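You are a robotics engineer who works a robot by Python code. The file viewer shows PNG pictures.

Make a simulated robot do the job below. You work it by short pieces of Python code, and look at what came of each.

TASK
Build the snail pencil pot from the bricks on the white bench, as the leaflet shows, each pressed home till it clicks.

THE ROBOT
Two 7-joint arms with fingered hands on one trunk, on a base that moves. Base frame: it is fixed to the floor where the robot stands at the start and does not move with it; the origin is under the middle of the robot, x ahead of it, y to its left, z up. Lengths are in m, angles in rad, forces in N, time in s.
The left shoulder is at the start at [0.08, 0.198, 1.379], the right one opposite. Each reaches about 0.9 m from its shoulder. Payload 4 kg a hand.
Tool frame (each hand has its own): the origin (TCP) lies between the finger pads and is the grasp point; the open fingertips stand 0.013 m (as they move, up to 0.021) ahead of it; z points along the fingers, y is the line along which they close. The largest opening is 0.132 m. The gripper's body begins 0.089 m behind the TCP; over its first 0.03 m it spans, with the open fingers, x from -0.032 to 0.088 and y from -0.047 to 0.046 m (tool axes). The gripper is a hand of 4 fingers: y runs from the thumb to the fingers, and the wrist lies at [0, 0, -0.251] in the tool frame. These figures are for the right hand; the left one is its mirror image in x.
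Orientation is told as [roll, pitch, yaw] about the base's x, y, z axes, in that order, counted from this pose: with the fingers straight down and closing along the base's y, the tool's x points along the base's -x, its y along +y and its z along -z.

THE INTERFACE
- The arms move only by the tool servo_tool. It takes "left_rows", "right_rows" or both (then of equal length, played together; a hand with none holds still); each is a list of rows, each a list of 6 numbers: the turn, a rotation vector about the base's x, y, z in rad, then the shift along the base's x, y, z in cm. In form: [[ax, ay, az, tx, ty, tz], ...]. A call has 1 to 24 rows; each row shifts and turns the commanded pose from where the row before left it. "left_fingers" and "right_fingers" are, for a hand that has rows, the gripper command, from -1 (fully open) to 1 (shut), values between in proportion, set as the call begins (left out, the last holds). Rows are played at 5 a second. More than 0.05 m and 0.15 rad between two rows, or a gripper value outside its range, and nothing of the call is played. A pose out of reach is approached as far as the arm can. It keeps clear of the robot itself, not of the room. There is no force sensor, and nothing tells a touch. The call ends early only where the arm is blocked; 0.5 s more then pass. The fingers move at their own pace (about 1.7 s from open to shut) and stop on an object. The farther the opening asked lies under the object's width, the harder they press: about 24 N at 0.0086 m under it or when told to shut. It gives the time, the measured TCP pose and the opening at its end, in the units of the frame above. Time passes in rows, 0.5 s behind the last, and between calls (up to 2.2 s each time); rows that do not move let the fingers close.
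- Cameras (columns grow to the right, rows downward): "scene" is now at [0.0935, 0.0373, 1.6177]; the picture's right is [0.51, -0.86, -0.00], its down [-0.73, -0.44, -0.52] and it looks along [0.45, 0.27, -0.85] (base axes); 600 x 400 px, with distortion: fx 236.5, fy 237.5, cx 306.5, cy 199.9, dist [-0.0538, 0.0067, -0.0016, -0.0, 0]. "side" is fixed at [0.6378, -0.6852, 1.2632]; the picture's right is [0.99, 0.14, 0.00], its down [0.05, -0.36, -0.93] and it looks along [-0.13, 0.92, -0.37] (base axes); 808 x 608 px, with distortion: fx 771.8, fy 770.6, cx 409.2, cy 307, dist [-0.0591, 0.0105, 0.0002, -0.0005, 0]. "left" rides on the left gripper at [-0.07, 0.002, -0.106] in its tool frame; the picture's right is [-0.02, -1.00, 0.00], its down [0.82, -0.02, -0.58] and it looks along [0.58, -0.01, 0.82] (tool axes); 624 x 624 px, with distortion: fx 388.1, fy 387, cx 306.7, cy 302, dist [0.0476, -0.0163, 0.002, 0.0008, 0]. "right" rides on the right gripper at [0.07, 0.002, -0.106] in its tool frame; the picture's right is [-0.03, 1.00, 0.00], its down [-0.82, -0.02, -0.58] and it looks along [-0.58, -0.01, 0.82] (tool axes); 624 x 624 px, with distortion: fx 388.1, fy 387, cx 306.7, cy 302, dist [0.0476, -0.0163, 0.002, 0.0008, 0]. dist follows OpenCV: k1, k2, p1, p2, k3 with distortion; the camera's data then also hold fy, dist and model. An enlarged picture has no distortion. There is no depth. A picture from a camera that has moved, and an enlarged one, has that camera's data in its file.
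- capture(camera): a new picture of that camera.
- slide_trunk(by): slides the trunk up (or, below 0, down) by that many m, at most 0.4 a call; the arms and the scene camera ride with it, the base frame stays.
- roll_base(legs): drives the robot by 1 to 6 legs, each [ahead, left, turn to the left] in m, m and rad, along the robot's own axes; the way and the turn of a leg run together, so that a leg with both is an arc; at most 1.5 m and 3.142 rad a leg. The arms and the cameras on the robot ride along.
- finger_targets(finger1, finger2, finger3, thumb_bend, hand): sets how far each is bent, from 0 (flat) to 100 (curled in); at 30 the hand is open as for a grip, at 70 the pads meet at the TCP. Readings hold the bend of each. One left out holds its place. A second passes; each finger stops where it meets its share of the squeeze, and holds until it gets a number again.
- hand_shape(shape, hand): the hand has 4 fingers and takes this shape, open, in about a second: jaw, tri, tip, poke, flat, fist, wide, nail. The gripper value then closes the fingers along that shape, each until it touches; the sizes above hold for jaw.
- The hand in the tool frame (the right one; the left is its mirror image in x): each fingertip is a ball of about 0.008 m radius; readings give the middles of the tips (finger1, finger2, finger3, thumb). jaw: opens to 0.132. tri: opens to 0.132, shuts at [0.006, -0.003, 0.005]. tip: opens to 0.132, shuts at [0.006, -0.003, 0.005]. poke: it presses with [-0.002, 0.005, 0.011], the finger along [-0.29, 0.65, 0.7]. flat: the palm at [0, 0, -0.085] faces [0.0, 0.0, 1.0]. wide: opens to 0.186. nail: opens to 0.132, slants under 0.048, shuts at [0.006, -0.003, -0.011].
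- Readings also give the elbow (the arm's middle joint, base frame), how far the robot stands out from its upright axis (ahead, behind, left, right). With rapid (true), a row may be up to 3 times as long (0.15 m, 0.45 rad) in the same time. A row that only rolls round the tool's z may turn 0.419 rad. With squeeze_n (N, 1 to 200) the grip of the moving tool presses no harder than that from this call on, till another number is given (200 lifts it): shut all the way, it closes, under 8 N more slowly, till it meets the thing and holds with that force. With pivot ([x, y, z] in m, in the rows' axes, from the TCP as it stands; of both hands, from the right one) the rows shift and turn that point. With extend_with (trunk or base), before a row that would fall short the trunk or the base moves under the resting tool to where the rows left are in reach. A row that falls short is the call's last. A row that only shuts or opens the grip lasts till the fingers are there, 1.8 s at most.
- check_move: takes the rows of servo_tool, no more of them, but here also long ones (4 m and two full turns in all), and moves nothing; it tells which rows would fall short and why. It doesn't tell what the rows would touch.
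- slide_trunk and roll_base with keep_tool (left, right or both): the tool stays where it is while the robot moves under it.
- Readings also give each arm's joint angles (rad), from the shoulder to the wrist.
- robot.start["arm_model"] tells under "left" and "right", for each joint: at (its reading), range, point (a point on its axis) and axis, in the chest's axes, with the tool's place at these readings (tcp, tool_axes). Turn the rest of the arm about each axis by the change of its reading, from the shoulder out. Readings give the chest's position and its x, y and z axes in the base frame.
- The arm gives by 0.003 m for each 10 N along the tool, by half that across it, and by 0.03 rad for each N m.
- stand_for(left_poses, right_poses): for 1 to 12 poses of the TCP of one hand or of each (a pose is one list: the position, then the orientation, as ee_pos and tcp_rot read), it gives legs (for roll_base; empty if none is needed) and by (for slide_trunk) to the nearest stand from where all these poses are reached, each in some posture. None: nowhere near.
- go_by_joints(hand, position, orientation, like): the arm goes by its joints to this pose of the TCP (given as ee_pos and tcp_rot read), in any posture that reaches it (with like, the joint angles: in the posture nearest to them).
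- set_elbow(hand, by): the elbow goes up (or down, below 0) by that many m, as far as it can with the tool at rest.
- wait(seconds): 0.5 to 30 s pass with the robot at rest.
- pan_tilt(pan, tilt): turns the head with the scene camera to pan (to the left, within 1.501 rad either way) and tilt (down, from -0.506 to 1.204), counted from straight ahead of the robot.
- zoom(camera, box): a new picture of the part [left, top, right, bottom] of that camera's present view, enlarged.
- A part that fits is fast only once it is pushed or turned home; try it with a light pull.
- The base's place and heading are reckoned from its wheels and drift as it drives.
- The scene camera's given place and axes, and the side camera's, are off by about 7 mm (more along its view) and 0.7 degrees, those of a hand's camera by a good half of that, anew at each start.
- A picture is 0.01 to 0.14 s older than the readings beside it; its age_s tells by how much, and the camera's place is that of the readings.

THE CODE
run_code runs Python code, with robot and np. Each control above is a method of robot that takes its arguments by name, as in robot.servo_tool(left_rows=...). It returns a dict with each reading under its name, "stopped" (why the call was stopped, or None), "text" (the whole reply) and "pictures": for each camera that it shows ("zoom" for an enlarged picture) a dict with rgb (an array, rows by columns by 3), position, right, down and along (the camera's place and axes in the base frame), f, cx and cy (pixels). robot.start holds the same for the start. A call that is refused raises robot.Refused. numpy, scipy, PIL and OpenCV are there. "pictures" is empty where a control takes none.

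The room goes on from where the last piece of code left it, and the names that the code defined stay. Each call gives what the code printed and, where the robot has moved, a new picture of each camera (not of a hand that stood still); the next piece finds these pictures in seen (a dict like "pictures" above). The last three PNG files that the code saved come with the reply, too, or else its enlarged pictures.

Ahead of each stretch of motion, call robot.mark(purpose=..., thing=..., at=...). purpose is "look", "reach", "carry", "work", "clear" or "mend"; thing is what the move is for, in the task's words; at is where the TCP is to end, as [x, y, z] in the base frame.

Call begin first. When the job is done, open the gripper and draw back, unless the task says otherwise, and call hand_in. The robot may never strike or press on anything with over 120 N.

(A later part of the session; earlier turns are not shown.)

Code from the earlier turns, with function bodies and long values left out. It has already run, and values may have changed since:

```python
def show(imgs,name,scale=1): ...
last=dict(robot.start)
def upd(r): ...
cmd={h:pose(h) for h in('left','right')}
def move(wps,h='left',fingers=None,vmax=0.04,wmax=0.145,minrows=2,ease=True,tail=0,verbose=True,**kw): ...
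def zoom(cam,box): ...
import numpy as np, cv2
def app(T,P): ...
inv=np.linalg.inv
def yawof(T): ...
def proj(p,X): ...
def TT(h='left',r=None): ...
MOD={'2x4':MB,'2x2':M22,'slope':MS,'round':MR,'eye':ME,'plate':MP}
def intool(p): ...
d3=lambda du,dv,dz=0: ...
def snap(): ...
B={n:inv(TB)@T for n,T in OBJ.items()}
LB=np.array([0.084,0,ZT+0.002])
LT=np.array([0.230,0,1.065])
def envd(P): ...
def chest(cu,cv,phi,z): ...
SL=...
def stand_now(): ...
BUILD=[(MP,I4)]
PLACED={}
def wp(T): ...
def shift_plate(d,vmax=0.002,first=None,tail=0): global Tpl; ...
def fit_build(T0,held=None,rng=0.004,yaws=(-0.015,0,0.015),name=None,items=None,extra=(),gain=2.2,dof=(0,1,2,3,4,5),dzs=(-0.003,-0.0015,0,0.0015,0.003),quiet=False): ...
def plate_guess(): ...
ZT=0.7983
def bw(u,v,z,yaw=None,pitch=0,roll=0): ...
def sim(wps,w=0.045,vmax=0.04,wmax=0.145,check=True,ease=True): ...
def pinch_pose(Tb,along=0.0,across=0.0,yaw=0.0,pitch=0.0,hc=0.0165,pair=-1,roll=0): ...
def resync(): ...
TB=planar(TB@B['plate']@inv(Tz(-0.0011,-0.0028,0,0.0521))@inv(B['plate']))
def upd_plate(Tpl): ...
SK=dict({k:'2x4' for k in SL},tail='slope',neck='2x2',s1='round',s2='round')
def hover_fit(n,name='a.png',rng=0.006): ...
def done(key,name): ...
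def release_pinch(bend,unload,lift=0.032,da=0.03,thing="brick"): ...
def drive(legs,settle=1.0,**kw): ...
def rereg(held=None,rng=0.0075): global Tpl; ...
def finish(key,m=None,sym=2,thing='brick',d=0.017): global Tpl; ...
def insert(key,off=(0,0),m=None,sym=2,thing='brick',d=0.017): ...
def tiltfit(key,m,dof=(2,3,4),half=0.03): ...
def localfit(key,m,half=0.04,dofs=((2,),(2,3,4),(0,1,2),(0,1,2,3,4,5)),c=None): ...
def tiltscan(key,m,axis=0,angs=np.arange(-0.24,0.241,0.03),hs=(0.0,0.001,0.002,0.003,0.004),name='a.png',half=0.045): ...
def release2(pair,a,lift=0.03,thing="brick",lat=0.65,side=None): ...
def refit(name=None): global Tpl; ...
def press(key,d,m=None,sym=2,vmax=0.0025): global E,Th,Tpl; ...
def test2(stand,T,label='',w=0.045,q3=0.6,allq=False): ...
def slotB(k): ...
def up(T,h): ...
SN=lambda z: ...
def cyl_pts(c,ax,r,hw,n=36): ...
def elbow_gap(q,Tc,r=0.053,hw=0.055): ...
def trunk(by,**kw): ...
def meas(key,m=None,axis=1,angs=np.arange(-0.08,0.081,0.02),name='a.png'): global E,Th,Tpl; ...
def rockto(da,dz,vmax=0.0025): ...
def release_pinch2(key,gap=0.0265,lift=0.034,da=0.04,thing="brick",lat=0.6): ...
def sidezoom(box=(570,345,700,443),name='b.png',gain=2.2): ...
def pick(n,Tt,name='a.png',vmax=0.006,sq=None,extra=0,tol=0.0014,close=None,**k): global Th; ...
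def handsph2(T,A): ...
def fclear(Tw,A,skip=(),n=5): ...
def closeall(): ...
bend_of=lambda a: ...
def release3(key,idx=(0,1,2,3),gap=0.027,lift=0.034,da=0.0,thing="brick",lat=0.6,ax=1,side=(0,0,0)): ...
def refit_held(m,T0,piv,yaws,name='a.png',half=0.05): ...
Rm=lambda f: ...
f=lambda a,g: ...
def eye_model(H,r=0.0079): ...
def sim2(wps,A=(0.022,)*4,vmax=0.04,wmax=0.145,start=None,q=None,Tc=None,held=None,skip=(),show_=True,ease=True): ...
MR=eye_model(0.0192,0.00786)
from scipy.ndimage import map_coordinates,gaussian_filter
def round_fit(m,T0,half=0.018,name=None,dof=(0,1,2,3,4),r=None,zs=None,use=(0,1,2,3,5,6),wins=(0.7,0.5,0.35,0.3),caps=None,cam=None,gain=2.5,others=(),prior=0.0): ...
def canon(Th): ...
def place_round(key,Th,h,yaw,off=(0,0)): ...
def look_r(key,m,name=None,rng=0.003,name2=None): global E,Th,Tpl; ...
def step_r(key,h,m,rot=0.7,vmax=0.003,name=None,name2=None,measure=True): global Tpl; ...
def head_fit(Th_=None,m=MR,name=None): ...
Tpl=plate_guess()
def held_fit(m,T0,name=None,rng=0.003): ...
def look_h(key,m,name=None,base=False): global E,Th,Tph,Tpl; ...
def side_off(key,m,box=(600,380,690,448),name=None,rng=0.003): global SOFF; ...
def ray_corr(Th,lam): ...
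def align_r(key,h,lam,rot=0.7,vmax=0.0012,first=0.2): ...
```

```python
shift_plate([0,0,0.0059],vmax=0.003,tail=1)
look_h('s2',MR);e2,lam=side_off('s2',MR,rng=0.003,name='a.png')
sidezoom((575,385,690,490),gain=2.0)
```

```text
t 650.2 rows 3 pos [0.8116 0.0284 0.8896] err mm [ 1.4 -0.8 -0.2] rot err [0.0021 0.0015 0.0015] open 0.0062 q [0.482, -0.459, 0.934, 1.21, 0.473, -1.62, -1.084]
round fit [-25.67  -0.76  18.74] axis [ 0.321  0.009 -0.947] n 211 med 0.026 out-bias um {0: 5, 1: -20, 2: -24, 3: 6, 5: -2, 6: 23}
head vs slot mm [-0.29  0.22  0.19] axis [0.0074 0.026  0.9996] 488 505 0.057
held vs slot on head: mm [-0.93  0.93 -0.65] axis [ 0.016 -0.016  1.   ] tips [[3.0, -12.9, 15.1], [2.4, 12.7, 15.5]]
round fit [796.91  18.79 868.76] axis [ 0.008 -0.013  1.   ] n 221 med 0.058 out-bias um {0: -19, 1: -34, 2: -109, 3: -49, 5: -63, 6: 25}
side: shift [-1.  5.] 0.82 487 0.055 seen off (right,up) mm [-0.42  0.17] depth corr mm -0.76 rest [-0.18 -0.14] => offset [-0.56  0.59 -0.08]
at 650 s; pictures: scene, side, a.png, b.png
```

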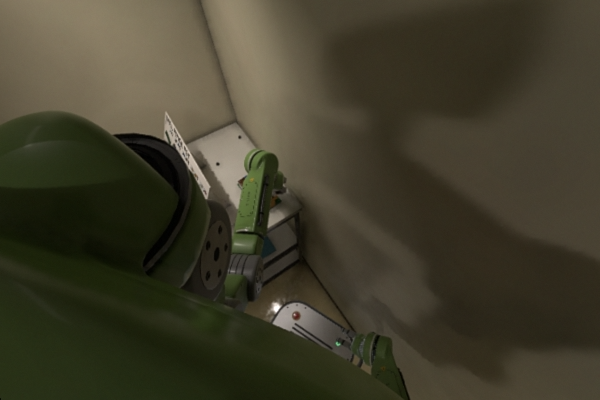

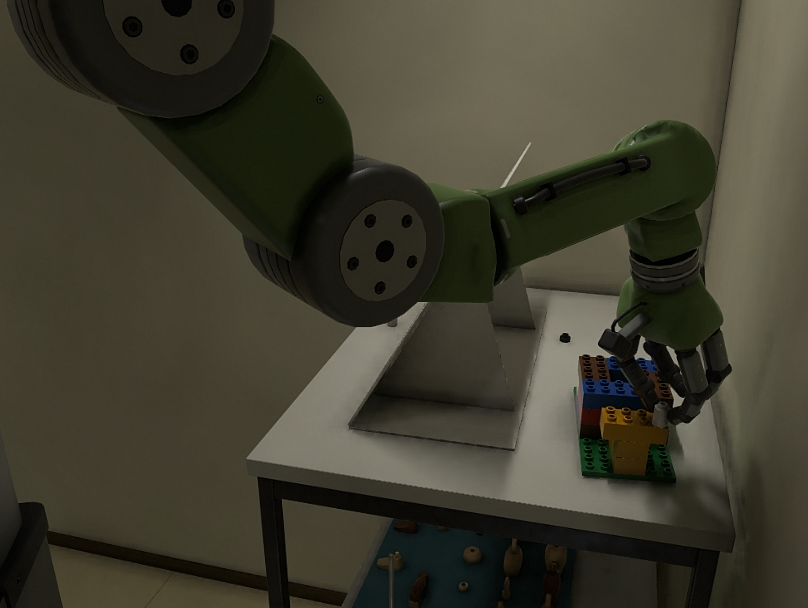

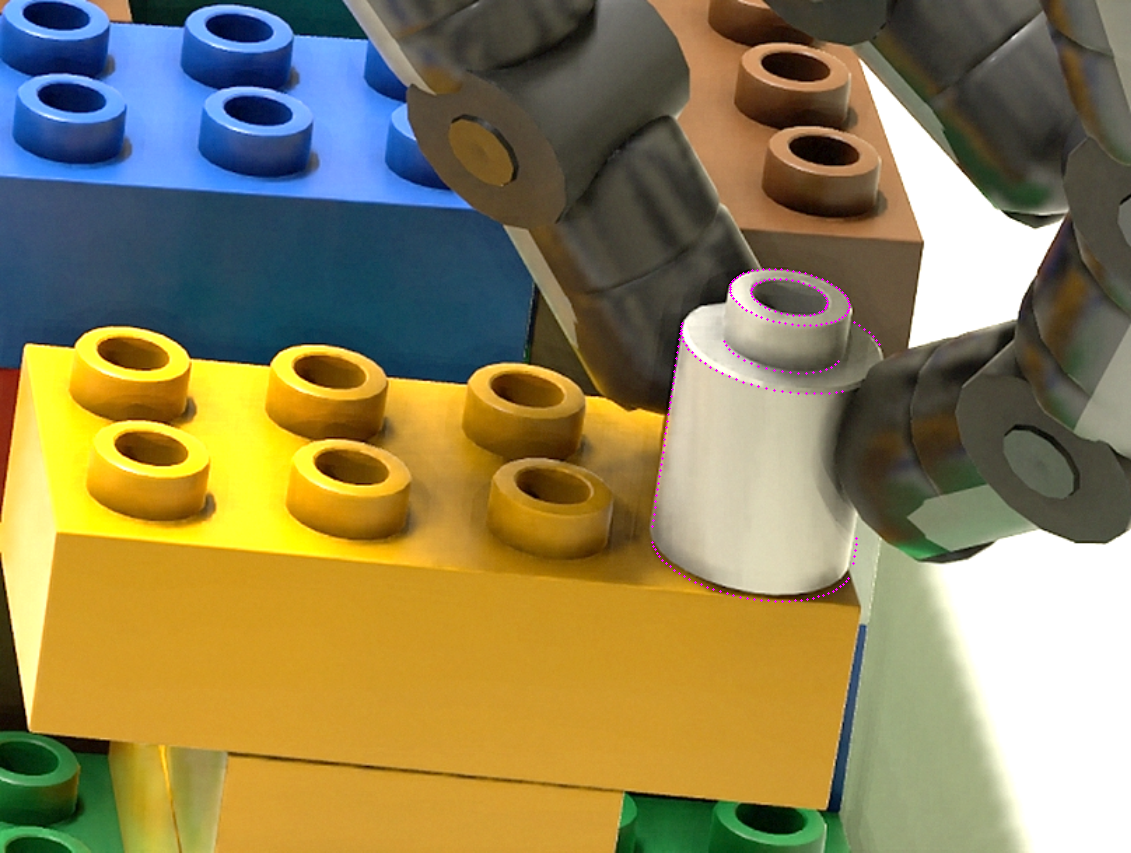

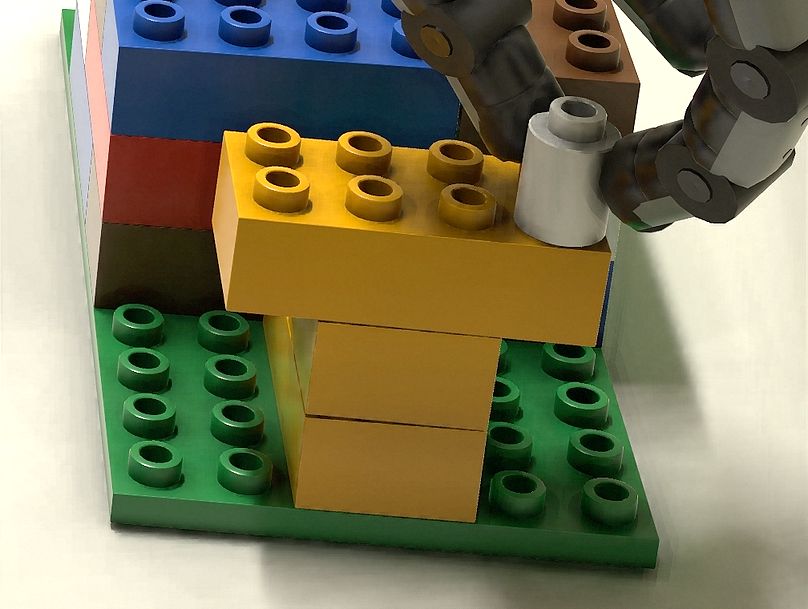

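```python
shift_plate([0.0003,0.0008,-0.0027],vmax=0.0027,tail=1)
p,R=cmd['left']
robot.mark(purpose="clear",thing="white round brick",at=[float(x) for x in p+[0,0,0.03]])
r=upd(robot.finger_targets(hand='left',finger1=bend_of(0.0195),thumb_bend=bend_of(0.0195)));print(r['time'],r['left_fingertips'],r['left_bend'])
move([(p+[0,0,0.028],None)],vmax=0.008)
done('s2','round2')
snap()
def base_fit(held=None,rng=0.004):
    global Tpl
    ex=[k for k in('head','neck','s1','s2','e1','e2') if k in PLACED];g=plate_guess()
    Tpl=fit_build(g,held=held,rng=rng,yaws=np.arange(-0.03,0.031,0.01),dzs=(-0.0015,0,0.0015),items=[it for it in BUILD if not any(it[1] is SL[k] for k in ex)],extra=[(MOD[SK[k]],g@SL[k]) for k in ex]);upd_plate(Tpl)
base_fit()
Tph=head_fit(None)
T=held_fit(MR,Tph@SL['s2'],name='a.png');Eh=inv(Tph)@T;print('s2 on head',np.round((Eh[:3,3]-SL['s2'][:3,3])*1000,2),np.round(Eh[:3,2],3))
sidezoom((590,385,690,484),gain=2.0)
```

```text
t 651.2 rows 3 pos [0.8122 0.0281 0.8886] err mm [ 1.2 -0.8  1.5] rot err [0.0028 0.0022 0.0018] open 0.0061 q [0.478, -0.457, 0.93, 1.206, 0.469, -1.616, -1.08]
652.5 [[-0.0175, 0.0185, 0.0045], [0.0178, 0.0076, 0.0055], [0.0183, -0.0046, 0.0049], [-0.0193, -0.0185, 0.0057]] [63.0, 71.0, 72.0, 64.0]
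t 653.8 rows 5 pos [0.8129 0.0275 0.9152] err mm [ 1.9 -1.4  0.1] rot err [0.0028 0.0022 0.0018] open 0.0236 q [0.478, -0.487, 0.995, 1.239, 0.508, -1.705, -1.044]
build fit: moved mm [ 0.55 -2.32  0.63] rot [-0.0034 -0.007  -0.0125] 1.9 4 2164 2205 0.112   <<< POOR
plate at [0.3924 0.163 ] -1.4609 z 0.7989
head vs slot mm [-0.07  0.21  0.36] axis [0.0105 0.0265 0.9996] 513 542 0.058
round fit [-35.93  -2.71  43.26] axis [ 0.319  0.017 -0.947] n 289 med 0.025 out-bias um {0: 22, 1: 5, 2: -23, 3: -7, 5: -8, 6: 8}
s2 on head [-0.94  0.82 -1.01] [ 0.015 -0.01   1.   ]
at 654 s; pictures: scene, left, side, a.png, b.png
```

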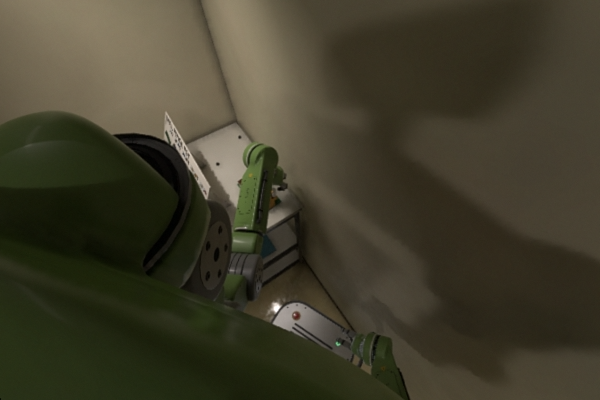

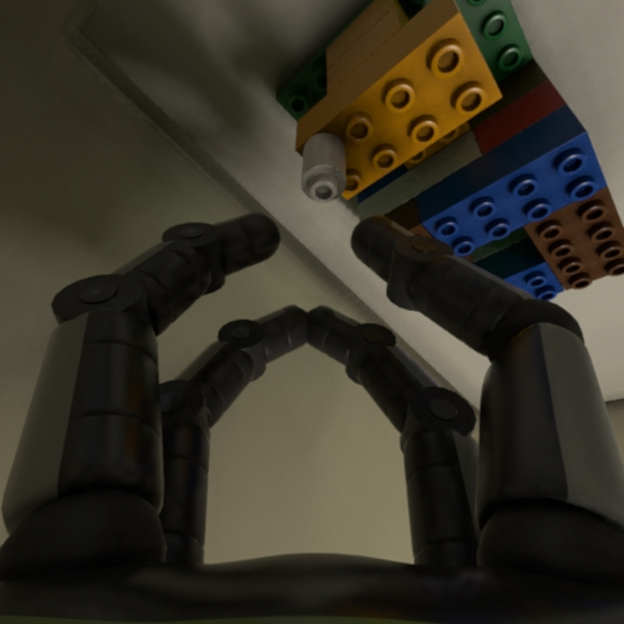

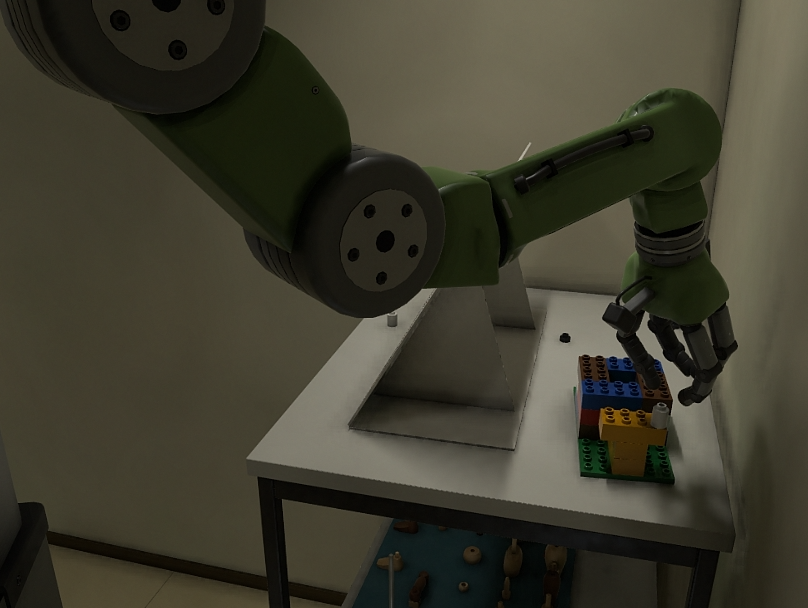

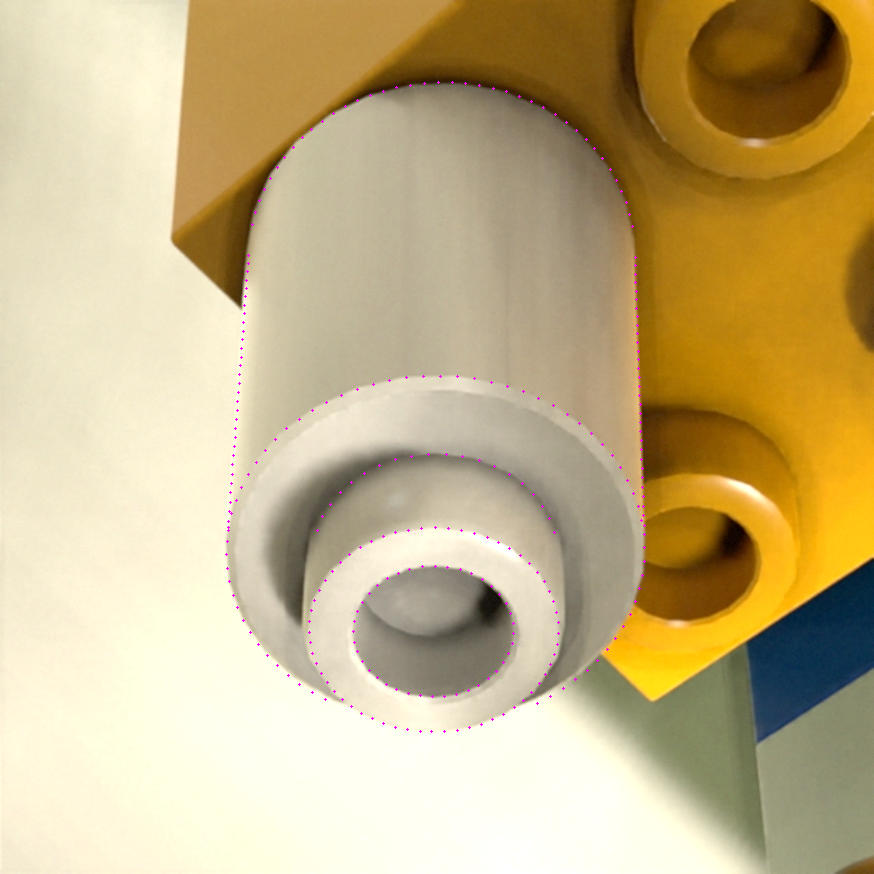

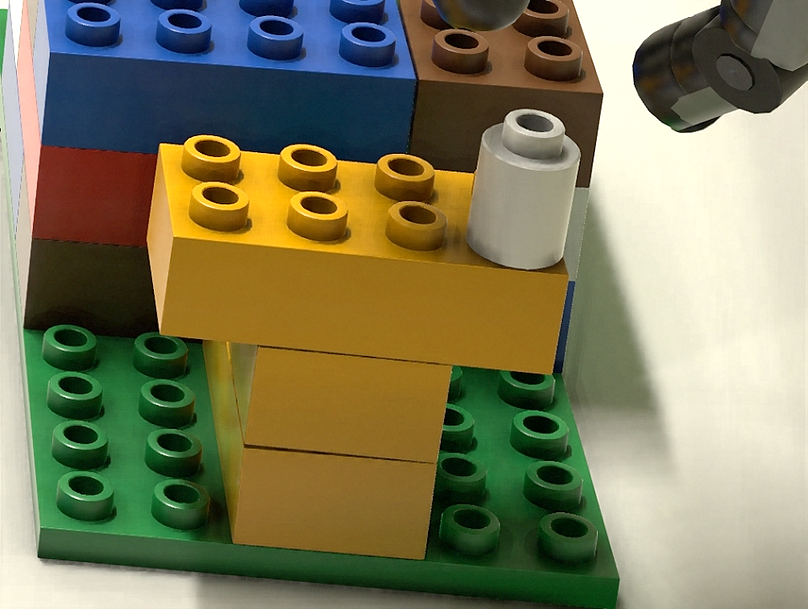

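```python
LB0=LB.copy();LT0=LT.copy()
LB=np.array([0.079,0,0.801]);LT=np.array([0.226,0,1.065])
st=tuple(stand_now())
for yw in (0.9,1.1,1.3,1.57):
    for pit in (0.3,0.42,0.52):
        Tg=pinch_pose(B['round1'],yaw=yw,pitch=pit,hc=0.0175)
        out=[]
        for A in ((0.020,0.020,0.020,0.020),(0.020,0.005,0.005,0.020)):
            P,rr=handsph2(Tg,A);out.append(round(((envd(P)-rr[:,None])[:,2]).min()*1000,1))
        wr=app(inv(chest(*st,0)),app(Tg,[0,0,-0.251]));h=np.hypot(*(wr[:2]-[0.079,0.197]))
        print(yw,pit,out,'r %.3f'%h,'trunk max %.3f'%(wr[2]+np.sqrt(max(0.618**2-h*h,0))))
```

```text
0.9 0.3 [np.float64(-9.3), np.float64(-1.1)] r 0.614 trunk max 1.133
0.9 0.42 [np.float64(-6.3), np.float64(2.4)] r 0.597 trunk max 1.215
0.9 0.52 [np.float64(-3.9), np.float64(4.4)] r 0.585 trunk max 1.248
1.1 0.3 [np.float64(-8.3), np.float64(0.2)] r 0.606 trunk max 1.189
1.1 0.42 [np.float64(-5.3), np.float64(0.6)] r 0.584 trunk max 1.259
1.1 0.52 [np.float64(-2.9), np.float64(0.8)] r 0.567 trunk max 1.293
1.3 0.3 [np.float64(-5.7), np.float64(-2.9)] r 0.599 trunk max 1.218
1.3 0.42 [np.float64(-3.3), np.float64(-2.8)] r 0.573 trunk max 1.288
1.3 0.52 [np.float64(-2.8), np.float64(-2.8)] r 0.553 trunk max 1.322
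1.57 0.3 [np.float64(-5.1), np.float64(-5.1)] r 0.593 trunk max 1.239
1.57 0.42 [np.float64(-5.5), np.float64(-5.5)] r 0.565 trunk max 1.308
1.57 0.52 [np.float64(-5.9), np.float64(-5.9)] r 0.542 trunk max 1.345
at 654 s; pictures: none, as the robot has not moved
```

```python
import glob,os
from PIL import Image
fs=sorted(glob.glob('/workdir/runs/start0/*_left.png'))
print(len(fs),fs[-3:])
import json
for f_ in fs[-75:]:
    im=Image.open(f_);
    if f_==fs[-1]:print(im.info)
    
print([os.path.basename(f_) for f_ in fs[-60:]])
```

```text
0 []
[]
at 654 s; pictures: none, as the robot has not moved
```

```python
print(os.getcwd());fs=sorted(os.listdir('/workdir/runs/start0'));print(len(fs),fs[:10],fs[-15:])
for d_,ds_,fl in os.walk('/workdir'):
    print(d_,len(fl),sorted(fl)[-4:])
```

```text
/workdir/runs/start0
17 ['.link', '.mark', '.new', '.shown', 'a.png', 'b.png', 'bl.py', 'c.png', 'leaf_a.png', 'leaf_b.png'] ['.new', '.shown', 'a.png', 'b.png', 'bl.py', 'c.png', 'leaf_a.png', 'leaf_b.png', 'leaf_c.png', 'leaf_d.png', 'leaf_e.png', 'leaf_full.png', 'now.json', 'pics', 'printed.txt']
/workdir 0 []
/workdir/pics 0 []
/workdir/runs 0 []
/workdir/runs/start0 14 ['leaf_e.png', 'leaf_full.png', 'now.json', 'printed.txt']
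/workdir/runs/start0/.link 3991 ['out98', 'out99', 'pid', 'up']
/workdir/runs/start0/.shown 582 ['240_0.jpg', '240_0.png', '240_1.jpg', '240_1.png']
/workdir/runs/start0/pics 3954 ['998_zoom.json', '998_zoom.png', '999_zoom.json', '999_zoom.png']
at 654 s; pictures: none, as the robot has not moved
```

```python
fs=sorted(glob.glob('pics/*_left.json'),key=lambda s:int(os.path.basename(s).split('_')[0]))
print(json.load(open(fs[-1])))
cand=[]
for f_ in fs[-90:]:
    j=json.load(open(f_));pb=app(inv(TB),np.array(j['position']))
    if pb[0]<0.12:print(f_,np.round(pb,4));cand.append(f_)
```

```text
{'position': [0.7417, -0.043, 0.993], 'right': [-0.7111, 0.7031, 0.002], 'down': [0.4138, 0.4162, 0.8096], 'along': [0.5684, 0.5766, -0.5869], 'f': 388.1, 'cx': 306.7, 'cy': 302.0, 'fy': 387.0, 'dist': [0.0476, -0.0163, 0.002, 0.0008, 0], 'model': 'radial', 'age_s': 0.105}
pics/1621_left.json [0.0321 0.2101 0.9366]
pics/1623_left.json [0.0321 0.2101 0.9366]
pics/1632_left.json [0.0363 0.2129 0.9016]
pics/1637_left.json [0.0369 0.2125 0.9001]
pics/1639_left.json [0.0369 0.2125 0.9001]
at 654 s; pictures: none, as the robot has not moved
```

```python
import cv2
def loadp(f_):
    j=json.load(open(f_));p={k:(np.array(v) if isinstance(v,list) else v) for k,v in j.items()};p['rgb']=np.array(Image.open(f_.replace('.json','.png')).convert('RGB'));return p
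pa=loadp('pics/1621_left.json');pb_=loadp('pics/1639_left.json')
# plane sweep: leaflet face u = u0 + s*(z-0.801) + t*(v-0.3), photo-consistency on the print
vv,hh=np.meshgrid(np.arange(0.235,0.36,0.0005),np.arange(0.806,0.87,0.0005))
ga=gaussian_filter(pa['rgb'].astype(float).mean(2),0.8);gb=gaussian_filter(pb_['rgb'].astype(float).mean(2),0.8)
def maskp(q,which):
    m=(q[:,0]>2)&(q[:,1]>2)&(q[:,0]<621)&(q[:,1]<621)
    lim=np.where(q[:,0]<40,330,np.where(q[:,0]<125,262,np.where(q[:,0]<180,228,205))) if which==0 else np.where(q[:,0]<60,360,np.where(q[:,0]<150,262,215))
    return m&(q[:,1]<lim)
def cons(u0,s,t,ret=False):
    P=app(TB,np.c_[(u0+s*(hh-0.801)+t*(vv-0.3)).ravel(),vv.ravel(),hh.ravel()]);qa=proj(pa,P);qb=proj(pb_,P);m=maskp(qa,0)&maskp(qb,1)
    A=map_coordinates(ga,[qa[:,1],qa[:,0]],order=1).reshape(vv.shape);Bq=map_coordinates(gb,[qb[:,1],qb[:,0]],order=1).reshape(vv.shape);m=m.reshape(vv.shape)
    if ret:return A*m,Bq*m
    A=A-gaussian_filter(A,6);Bq=Bq-gaussian_filter(Bq,6);m2=gaussian_filter(m*1.,4)>0.95
    return (A*Bq)[m2].sum()/np.sqrt((A*A)[m2].sum()*(Bq*Bq)[m2].sum())
res=[(cons(u0,s,0),u0,s) for u0 in np.arange(0.076,0.098,0.001) for s in (0.5,0.553,0.6)]
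res.sort(reverse=True);print(np.round(res[:6],4))
from scipy.optimize import minimize
o=minimize(lambda x:-cons(x[0]/1000,x[1]/100,x[2]/100),[res[0][1]*1000,res[0][2]*100,0.1],method='Nelder-Mead',options=dict(xatol=0.05,fatol=1e-4,initial_simplex=np.array([res[0][1]*1000,res[0][2]*100,0])+np.r_[np.zeros((1,3)),np.diag([1,2,1])]));print(o.x,o.fun)
A,Bq=cons(o.x[0]/1000,o.x[1]/100,o.x[2]/100,True);show(np.clip(np.r_[A[::-1,::-1],Bq[::-1,::-1]]*2,0,255).astype(np.uint8)[...,None].repeat(3,2),'a.png',scale=3)
# the second round in the same two pictures
for p_ in (pa,pb_):print(np.round(proj(p_,app(TB,np.array([[0.0542,0.3951,ZT],[0.0542,0.3951,ZT+0.0235]]))),1))
```

```text
[[0.5811 0.088  0.5   ]
 [0.5794 0.087  0.5   ]
 [0.5759 0.086  0.553 ]
 [0.573  0.087  0.553 ]
 [0.5673 0.086  0.6   ]
 [0.5604 0.086  0.5   ]]
[88.1125 47.6642  1.575 ] -0.5892717754738575
[[264.5 282.6]
 [261.5 316.2]]
[[268.3 333.7]
 [265.2 374.7]]
at 654 s; pictures: a.png
```

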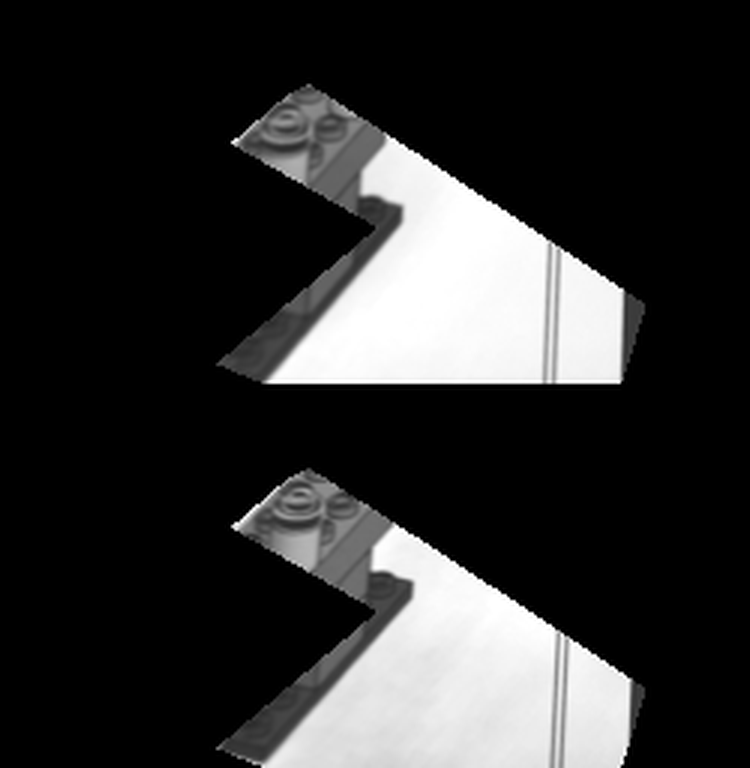

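```python
LB=np.array([0.0875,0,0.801]);LT=np.array([0.2325,0,1.065])
for yw in (1.15,1.3,1.45):
    for pit,ro in ((0.52,0),(0.52,0.08),(0.52,-0.08),(0.45,0)):
        Tg=pinch_pose(B['round1'],yaw=yw,pitch=pit,hc=0.0175,roll=ro)
        out=[]
        for A in ((0.020,0.020,0.020,0.020),(0.020,0.005,0.005,0.020)):
            P,rr=handsph2(Tg,A);out.append(float(round(((envd(P)-rr[:,None])[:,2]).min()*1000,1)))
        wr=app(inv(chest(*st,0)),app(Tg,[0,0,-0.251]));h=np.hypot(*(wr[:2]-[0.079,0.197]))
        print(yw,pit,ro,out,'r %.3f'%h,'trunk max %.3f'%(wr[2]+np.sqrt(max(0.618**2-h*h,0))))
print(last['chest position'])
```

```text
1.15 0.52 0 [4.5, 7.1] r 0.563 trunk max 1.301
1.15 0.52 0.08 [1.1, 4.9] r 0.551 trunk max 1.326
1.15 0.52 -0.08 [8.0, 9.4] r 0.576 trunk max 1.271
1.15 0.45 0 [2.9, 7.0] r 0.576 trunk max 1.279
1.3 0.52 0 [4.5, 4.5] r 0.553 trunk max 1.322
1.3 0.52 0.08 [2.2, 2.2] r 0.544 trunk max 1.340
1.3 0.52 -0.08 [6.9, 6.9] r 0.563 trunk max 1.301
1.3 0.45 0 [4.5, 4.5] r 0.567 trunk max 1.300
1.45 0.52 0 [2.5, 2.5] r 0.546 trunk max 1.337
1.45 0.52 0.08 [0.2, 0.2] r 0.539 trunk max 1.348
1.45 0.52 -0.08 [5.0, 5.0] r 0.553 trunk max 1.323
1.45 0.45 0 [2.7, 2.7] r 0.561 trunk max 1.314
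[0.4871, -0.4749, 1.4131]
at 654 s; pictures: none, as the robot has not moved
```

```python
KR=dict(yaw=1.05,pitch=0.52,hc=0.0178,roll=-0.03)
Tg=TB@pinch_pose(B['round1'],**KR);fclear(Tg,[0.0185,0.005,0.005,0.0185],skip=('round1',))
test2(SN(1.27),inv(TB)@Tg,'pick',q3=0.4,w=0.02)
resync()
Tm=Tg.copy();Tm[:3,3]+=d3(-0.008,-0.075,0.045)
wps=[bw(0.41,0.07,0.915,1.05,0.25),bw(0.365,0.045,0.902,1.25,0.1),bw(0.305,0.04,0.857,1.48,0.0),bw(0.26,0.036,0.849,1.53,0.0),bw(0.2,0.029,0.849,1.53,0.0),bw(0.085,0.026,0.853,1.53,0.0),bw(0.033,0.098,0.858,1.5,0.08),wp(Tm)]
sim2(wps,A=(0.0185,0.005,0.005,0.0185))
```

```text
hand clearance mm {'bench': 8.4, 'leaflet': 11.0, 'lwall': 185.8, 'black1': 208.7, 'plate': 265.1}
pick         r=0.58 D=0.618 err=0 q [ 1.48  0.69  0.4   0.45  0.85 -1.45 -2.08] arm [252. 267.  87.] hand [400. 180.   6.]
0 [0.435 0.089 0.915] q [ 0.48 -0.51  1.01  1.25 -1.73 -1.01] e0 arm w/l 64 135 hand w/l 27 134 s2 11  
1 [0.419 0.077 0.915] q [ 0.48 -0.56  1.04  1.27 -1.78 -0.91] e0 arm w/l 72 137 hand w/l 41 125 s2 16  
2 [0.393 0.061 0.91 ] q [ 0.51 -0.62  1.09  1.26 -1.87 -0.78] e0 arm w/l 83 128 hand w/l 63 114 s2 17  
3 [0.369 0.047 0.903] q [ 0.55 -0.66  1.13  1.24 -1.95 -0.67] e0 arm w/l 96 116 hand w/l 86 99 head 24  
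4 [0.339 0.043 0.883] q [ 0.63 -0.67  1.11  1.21 -1.95 -0.64] e0 arm w/l 120 84 hand w/l 115 78 head 16  
5 [0.309 0.04  0.86 ] q [ 0.72 -0.66  1.07  1.17 -1.93 -0.62] e0 arm w/l 147 50 hand w/l 144 50 head 27  
6 [0.272 0.037 0.851] q [ 0.83 -0.7   1.06  1.21 -1.9  -0.69] e0 arm w/l 183 24 hand w/l 179 27 head 53  
7 [0.235 0.033 0.849] q [ 0.96 -0.74  1.04  1.26 -1.9  -0.81] e0 arm w/l 220 15 hand w/l 217 18 head 88  
8 [0.197 0.029 0.849] q [ 1.09 -0.77  1.03  1.3  -1.9  -0.95] e0 arm w/l 251 27 hand w/l 254 16 head 125  
9 [0.159 0.028 0.85 ] q [ 1.23 -0.76  1.02  1.31 -1.91 -1.08] e0 arm w/l 241 50 hand w/l 292 18 l 160  
10 [0.121 0.027 0.852] q [ 1.37 -0.74  1.01  1.31 -1.92 -1.22] e0 arm w/l 226 79 hand w/l 330 33 l 194  
11 [0.084 0.027 0.853] q [ 1.5  -0.7   1.    1.29 -1.94 -1.34] e0 arm w/l 214 108 hand w/l 367 40 l 228  
12 [0.062 0.058 0.855] q [ 1.55 -0.58  0.97  1.22 -1.92 -1.4 ] e0 arm w/l 215 121 hand w/l 390 27 l 242  
13 [0.04  0.089 0.857] q [ 1.58 -0.46  0.93  1.15 -1.89 -1.47] e0 arm w/l 220 136 hand w/l 412 41 l 259  
14 [0.035 0.124 0.86 ] q [ 1.59 -0.36  0.89  1.09 -1.84 -1.55] e0 arm w/l 226 135 hand w/l 419 40 round1 238  
15 [0.039 0.162 0.862] q [ 1.58 -0.26  0.84  1.03 -1.77 -1.64] e0 arm w/l 233 132 hand w/l 418 40 round1 201  
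16 [0.042 0.2   0.865] q [ 1.57 -0.15  0.78  0.97 -1.7  -1.74] e0 arm w/l 241 130 hand w/l 416 40 round1 165  
17 [0.045 0.237 0.868] q [ 1.56 -0.03  0.71  0.9  -1.62 -1.85] e0 arm w/l 249 128 hand w/l 415 40 round1 130  
18 [0.048 0.275 0.87 ] q [ 1.56  0.11  0.62  0.81 -1.54 -1.98] e0 arm w/l 251 124 hand w/l 413 39 round1 97  
19 [0.051 0.301 0.872] q [ 1.55  0.22  0.54  0.75 -1.48 -2.08] e0 arm w/l 251 122 hand w/l 413 39 round1 77  
20 [0.052 0.318 0.873] q [ 1.55  0.3   0.49  0.7  -1.43 -2.15] e0 arm w/l 251 122 hand w/l 413 39 round1 66  
21 [0.053 0.328 0.874] q [ 1.55  0.34  0.45  0.67 -1.41 -2.19] e0 arm w/l 251 123 hand w/l 413 39 round1 61  
22 [0.053 0.332 0.874] q [ 1.55  0.36  0.44  0.65 -1.39 -2.21] e0 arm w/l 251 124 hand w/l 413 39 round1 59
at 654 s; pictures: none, as the robot has not moved
```

```python
wps=[bw(0.41,0.07,0.915,1.05,0.25),bw(0.365,0.046,0.901,1.25,0.08),bw(0.305,0.042,0.855,1.48,0.0),bw(0.26,0.036,0.846,1.53,-0.012),bw(0.2,0.029,0.846,1.53,-0.012),bw(0.085,0.026,0.852,1.53,0.0),bw(0.033,0.098,0.858,1.5,0.08),wp(Tm)]
robot.mark(purpose="reach",thing="white round brick",at=[float(x) for x in Tg[:3,3]])
if sim(wps,w=0.022):
    r=move(wps)
    if not r['stopped']:
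        Rk=cmd['left'][1];r=trunk(-0.148,keep_tool='left');cmd['left']=(cmd['left'][0],Rk);print(r['left_joint angles'],r['right_ee_pos'])
        Tt=hover_fit('round1',rng=0.006);print(last['left_fingertips'])
```

```text
rows 23 min clearance mm [wall,left wall,leaflet] arm [ 64. 342.  11.] @ [ 0 22  7] hand [ 21. 255.  15.] @ [ 0 22  8] ik 0.0 q end [ 1.55  0.36  0.44  0.65  0.86 -1.39 -2.21]
t 658.9 rows 23 pos [0.4595 0.3185 0.8743] err mm [-1.4  0.8 -0.1] rot err [-0.0061  0.003   0.0055] open 0.0236 q [1.546, 0.36, 0.454, 0.639, 0.852, -1.396, -2.196]
trunk 662.1 None [0.485, -0.475, 1.2733] [0.4605, 0.3187, 0.8751]
[1.548, 0.255, 0.707, 0.887, 1.019, -1.864, -1.831] [0.6768, -0.5768, 0.5256]
Traceback (most recent call last):
  File "code248", line 7, in <module>
    Tt=hover_fit('round1',rng=0.006);print(last['left_fingertips'])
  File "code64", line 6, in hover_fit
    T=fit_intool(m,inv(TT())@TB@B[n],name=name,rng=rng,others=oth,caps=fcaps()+PALM,dof=(0,1,2) if rd else (0,1,2,3,4,5),yaws=(0,) if rd else (-0.03,0,0.03),half=0.03 if rd else 0.05)
  File "code29", line 20, in fit_intool
    T1,sc=coarse(z,[(m,I4)],T1,rng=rng,step=0.0005,yaws=yaws,others=others,caps=caps,nmax=300)
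          ~~~~~~^^^^^^^^^^^^^^^^^^^^^^^^^^^^^^^^^^^^^^^^^^^^^^^^^^^^^^^^^^^^^^^^^^^^^^^^^^^^^^
cv2.error: OpenCV(4.12.0) /io/opencv/modules/imgproc/src/imgwarp.cpp:1703: error: (-215:Assertion failed) !_map1.empty() in function 'remap'
at 662 s; pictures: scene, right, left, side, 1831_zoom.png
```

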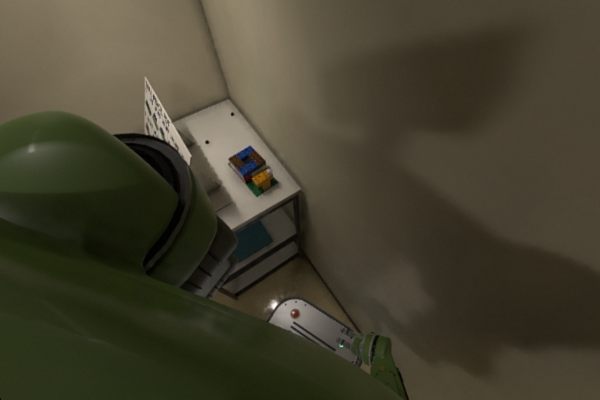

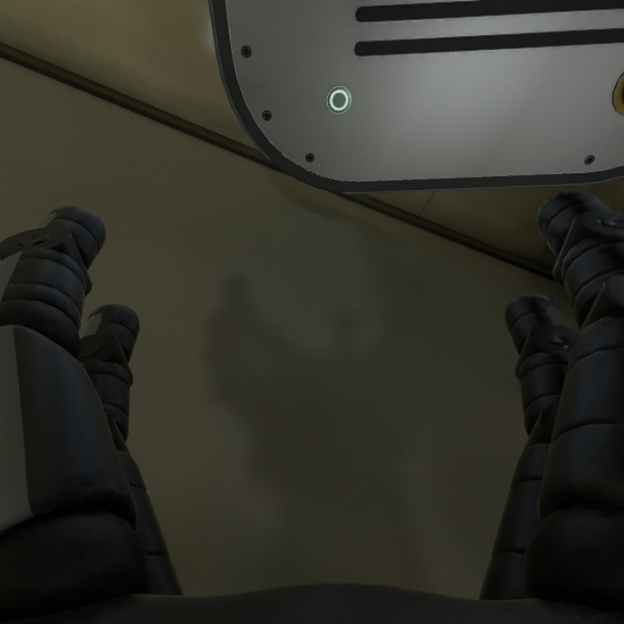

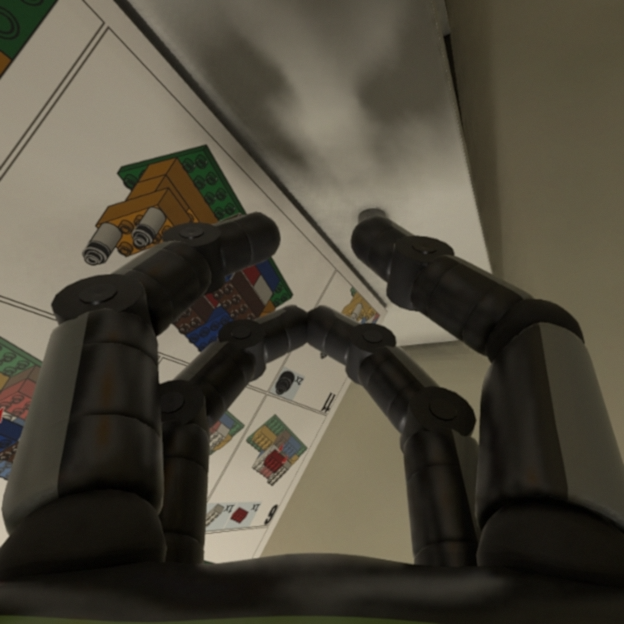

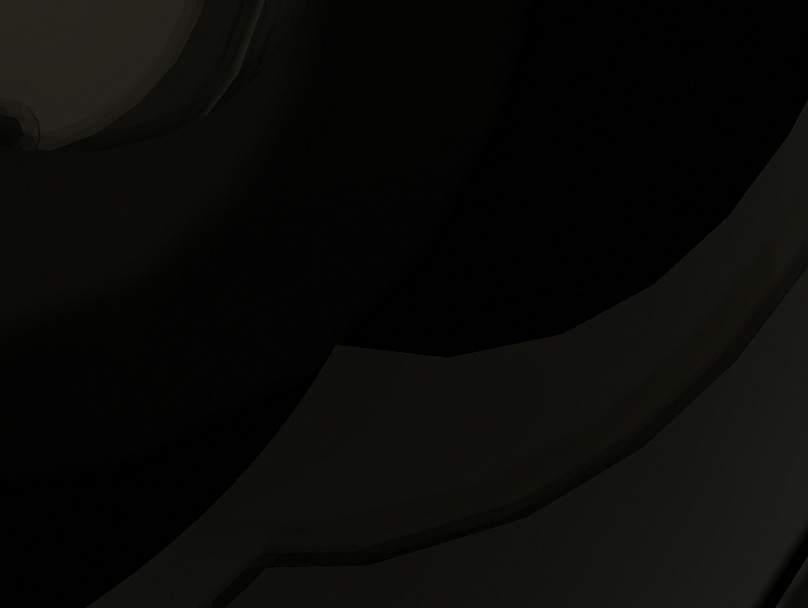

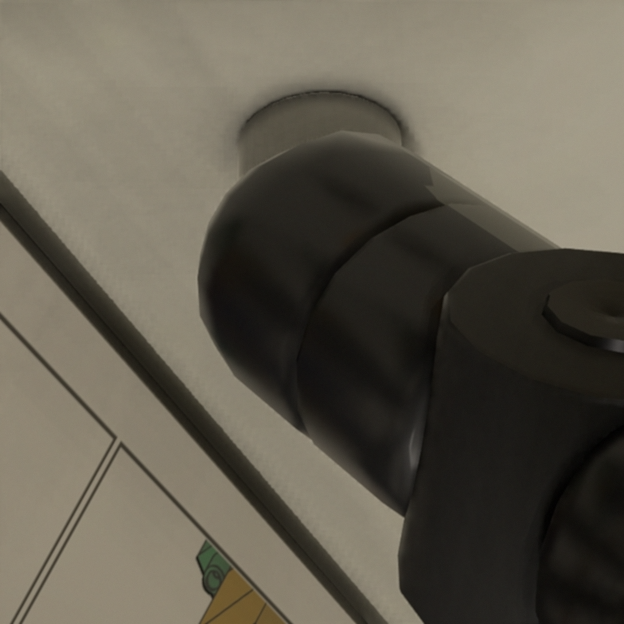

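```python
z=intool(zoom('left',(150,20,390,320)));W=inv(TB)@TT()
show(np.clip(255*(z['rgb']/255.*1.6)**0.9,0,255).astype(np.uint8),'b.png')
def hit(z,px,zz):
    o=app(W,np.array(z['position']));d=W[:3,:3]@(np.array(z['along'])+np.array(z['right'])*(px[0]-z['cx'])/z['f']+np.array(z['down'])*(px[1]-z['cy'])/z['f']);return o+d*(zz-o[2])/d[2]
g=gaussian_filter(z['rgb'].astype(float).mean(2),1)
for row in (60,140,220,300,380,460,540):
    q=proj(z,app(inv(W),np.array([[0.0875,v,0.801] for v in np.arange(0.25,0.55,0.002)])));x0=np.interp(row,q[:,1],q[:,0]);xs=np.arange(max(1,int(x0)-25),min(g.shape[1]-1,int(x0)+35))
    if len(xs)<10:continue
    d=g[row,xs+1]-g[row,xs-1];x=xs[d.argmin()];print(row,x,round(d.min(),1),np.round(hit(z,(x,row),0.801),4))
Thv=up(Tg,0.034)
fclear(Thv,[0.0185,0.005,0.005,0.0185])
resync()
r=move([wp(Thv)],vmax=0.02,tail=1)
Tt=hover_fit('round1',rng=0.006)
```

```text
60 76 -39.1 [0.0883 0.2751 0.801 ]
140 146 -35.1 [0.0881 0.2912 0.801 ]
220 217 -27.3 [0.0877 0.3108 0.801 ]
300 288 -24.1 [0.0871 0.3348 0.801 ]
380 359 -39.6 [0.0864 0.3649 0.801 ]
460 429 -38.4 [0.0857 0.4039 0.801 ]
540 500 -39.5 [0.0845 0.4565 0.801 ]
hand clearance mm {'round1': 20.0, 'leaflet': 27.4, 'bench': 42.4, 'lwall': 185.8, 'black1': 218.0}
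t 664.6 rows 9 pos [0.4802 0.3909 0.8644] err mm [ 1.7 -0.2  1. ] rot err [0.0013 0.0029 0.006 ] open 0.0236 q [1.484, 0.621, 0.431, 0.625, 0.895, -1.618, -1.955]
fit mm [-44.58  -2.45  50.54] rot [-0.2502 -0.4838  1.0382] 0.826 3.18 138 143 0.056
round1 vs map mm [0.6 0.1 0.1] 0.0
at 665 s; pictures: scene, left, side, b.png, a.png
```

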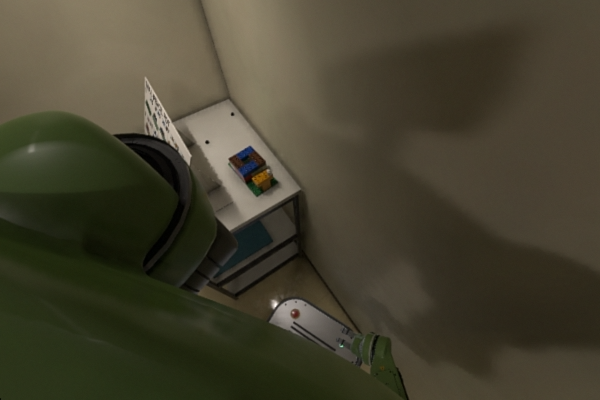

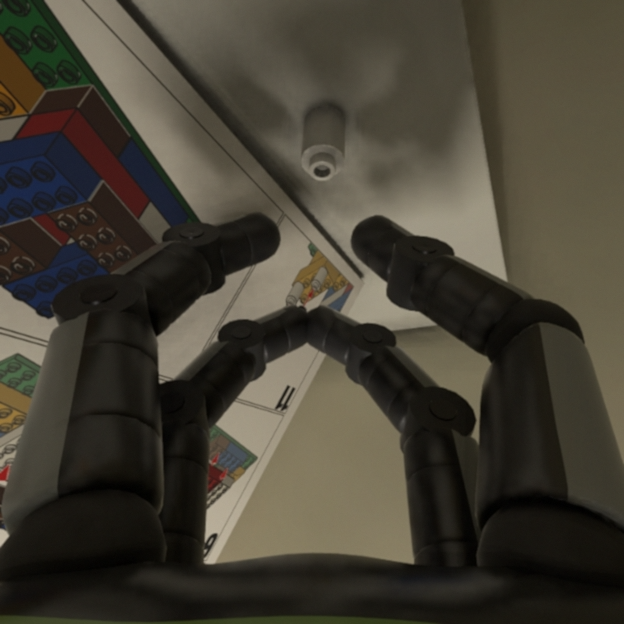

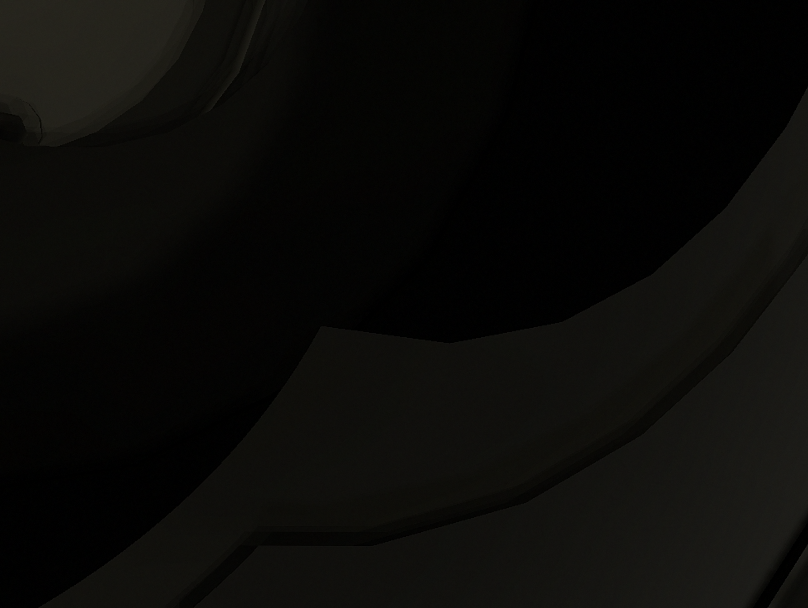

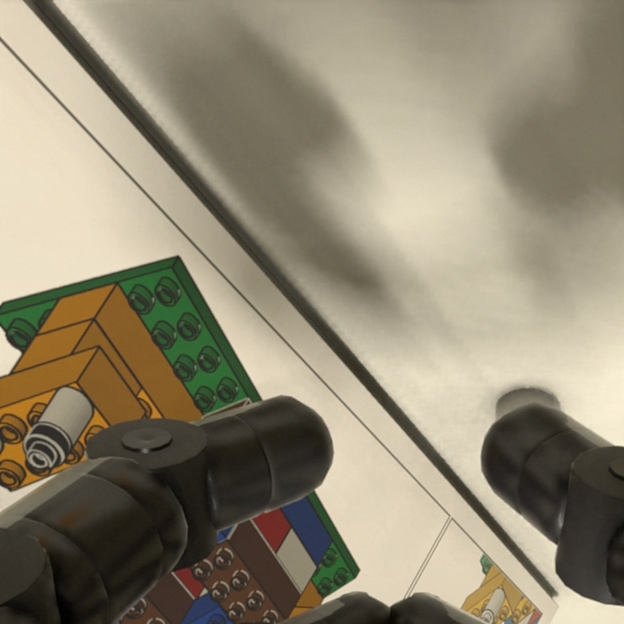

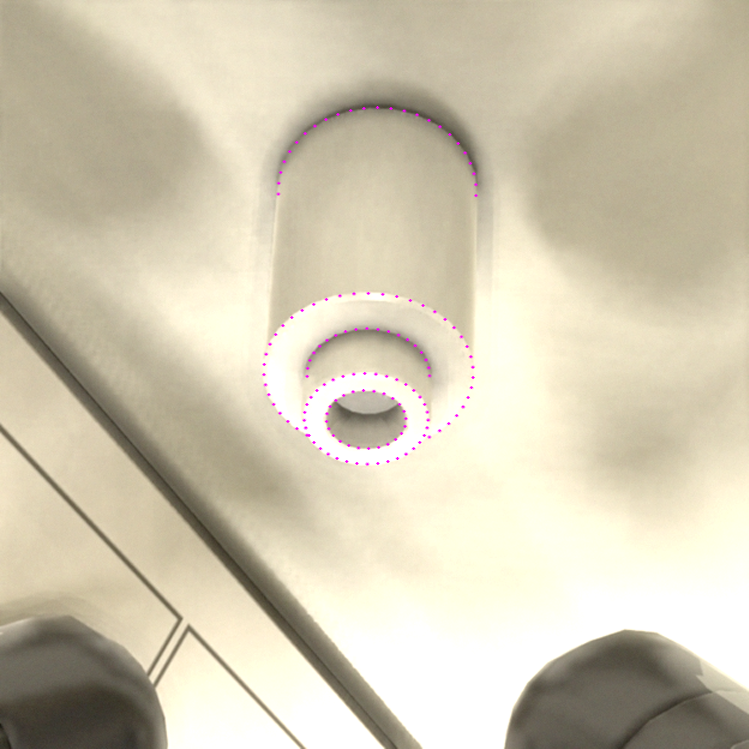

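```python
Tt=ray_corr(Tt,-0.001)
yw=yawof(inv(TB)@TT()@Tt)
Th=pick('round1',Tt,yaw=1.05-yw,pitch=0.52,roll=-0.03,hc=0.0178,extra=0.5,tol=0.0016)
Th=held_fit(MR,Th,name='a.png');print('tips',np.round(app(inv(ray_corr(Th,-0.0008)),np.array(last['left_fingertips']))[[0,3]]*1000,1).tolist())
```

```text
t 666.4 rows 7 pos [0.4786 0.3905 0.8305] err mm [ 0.4 -0.   0.5] rot err [-0.0008  0.0001  0.0009] open 0.0236 q [1.489, 0.667, 0.337, 0.581, 0.869, -1.518, -2.047]
fit mm [-27.27  -0.79  21.24] rot [-0.2464 -0.4866  1.033 ] 0.977 2.43 141 142 0.045
part off by mm (base axes) [-0.2  0.2 -0.9]
grip 667.1 0.0015 [[-0.0173, 0.0166, 0.0062], [0.018, 0.0071, 0.006], [0.0174, -0.006, 0.0069], [-0.0179, -0.0133, 0.0073]] [65.0, 70.0, 70.0, 68.0] None
[[-0.0184, 0.0138, 0.0043], [0.018, 0.005, 0.0052], [0.0177, -0.0044, 0.0056], [-0.0192, -0.0112, 0.0048]] [67.0, 71.0, 71.0, 67.0]
fit mm [-26.55   0.81  20.35] rot [-0.2606 -0.4632  1.0284] 0.95 2.18 104 106 0.033
tips in part [[10.8, -7.0, 18.1], [19.1, 25.4, 34.9], [11.0, 30.0, 34.4], [-11.1, 5.0, 17.1]]
round fit [-26.58   0.79  20.29] axis [ 0.487  0.006 -0.874] n 193 med 0.034 out-bias um {0: 3, 1: -19, 2: -72, 3: 32, 5: -10, 6: 93}
tips [[-0.1, -12.9, 17.5], [-0.4, 12.1, 16.5]]
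at 668 s; pictures: scene, left, side, a.png
```

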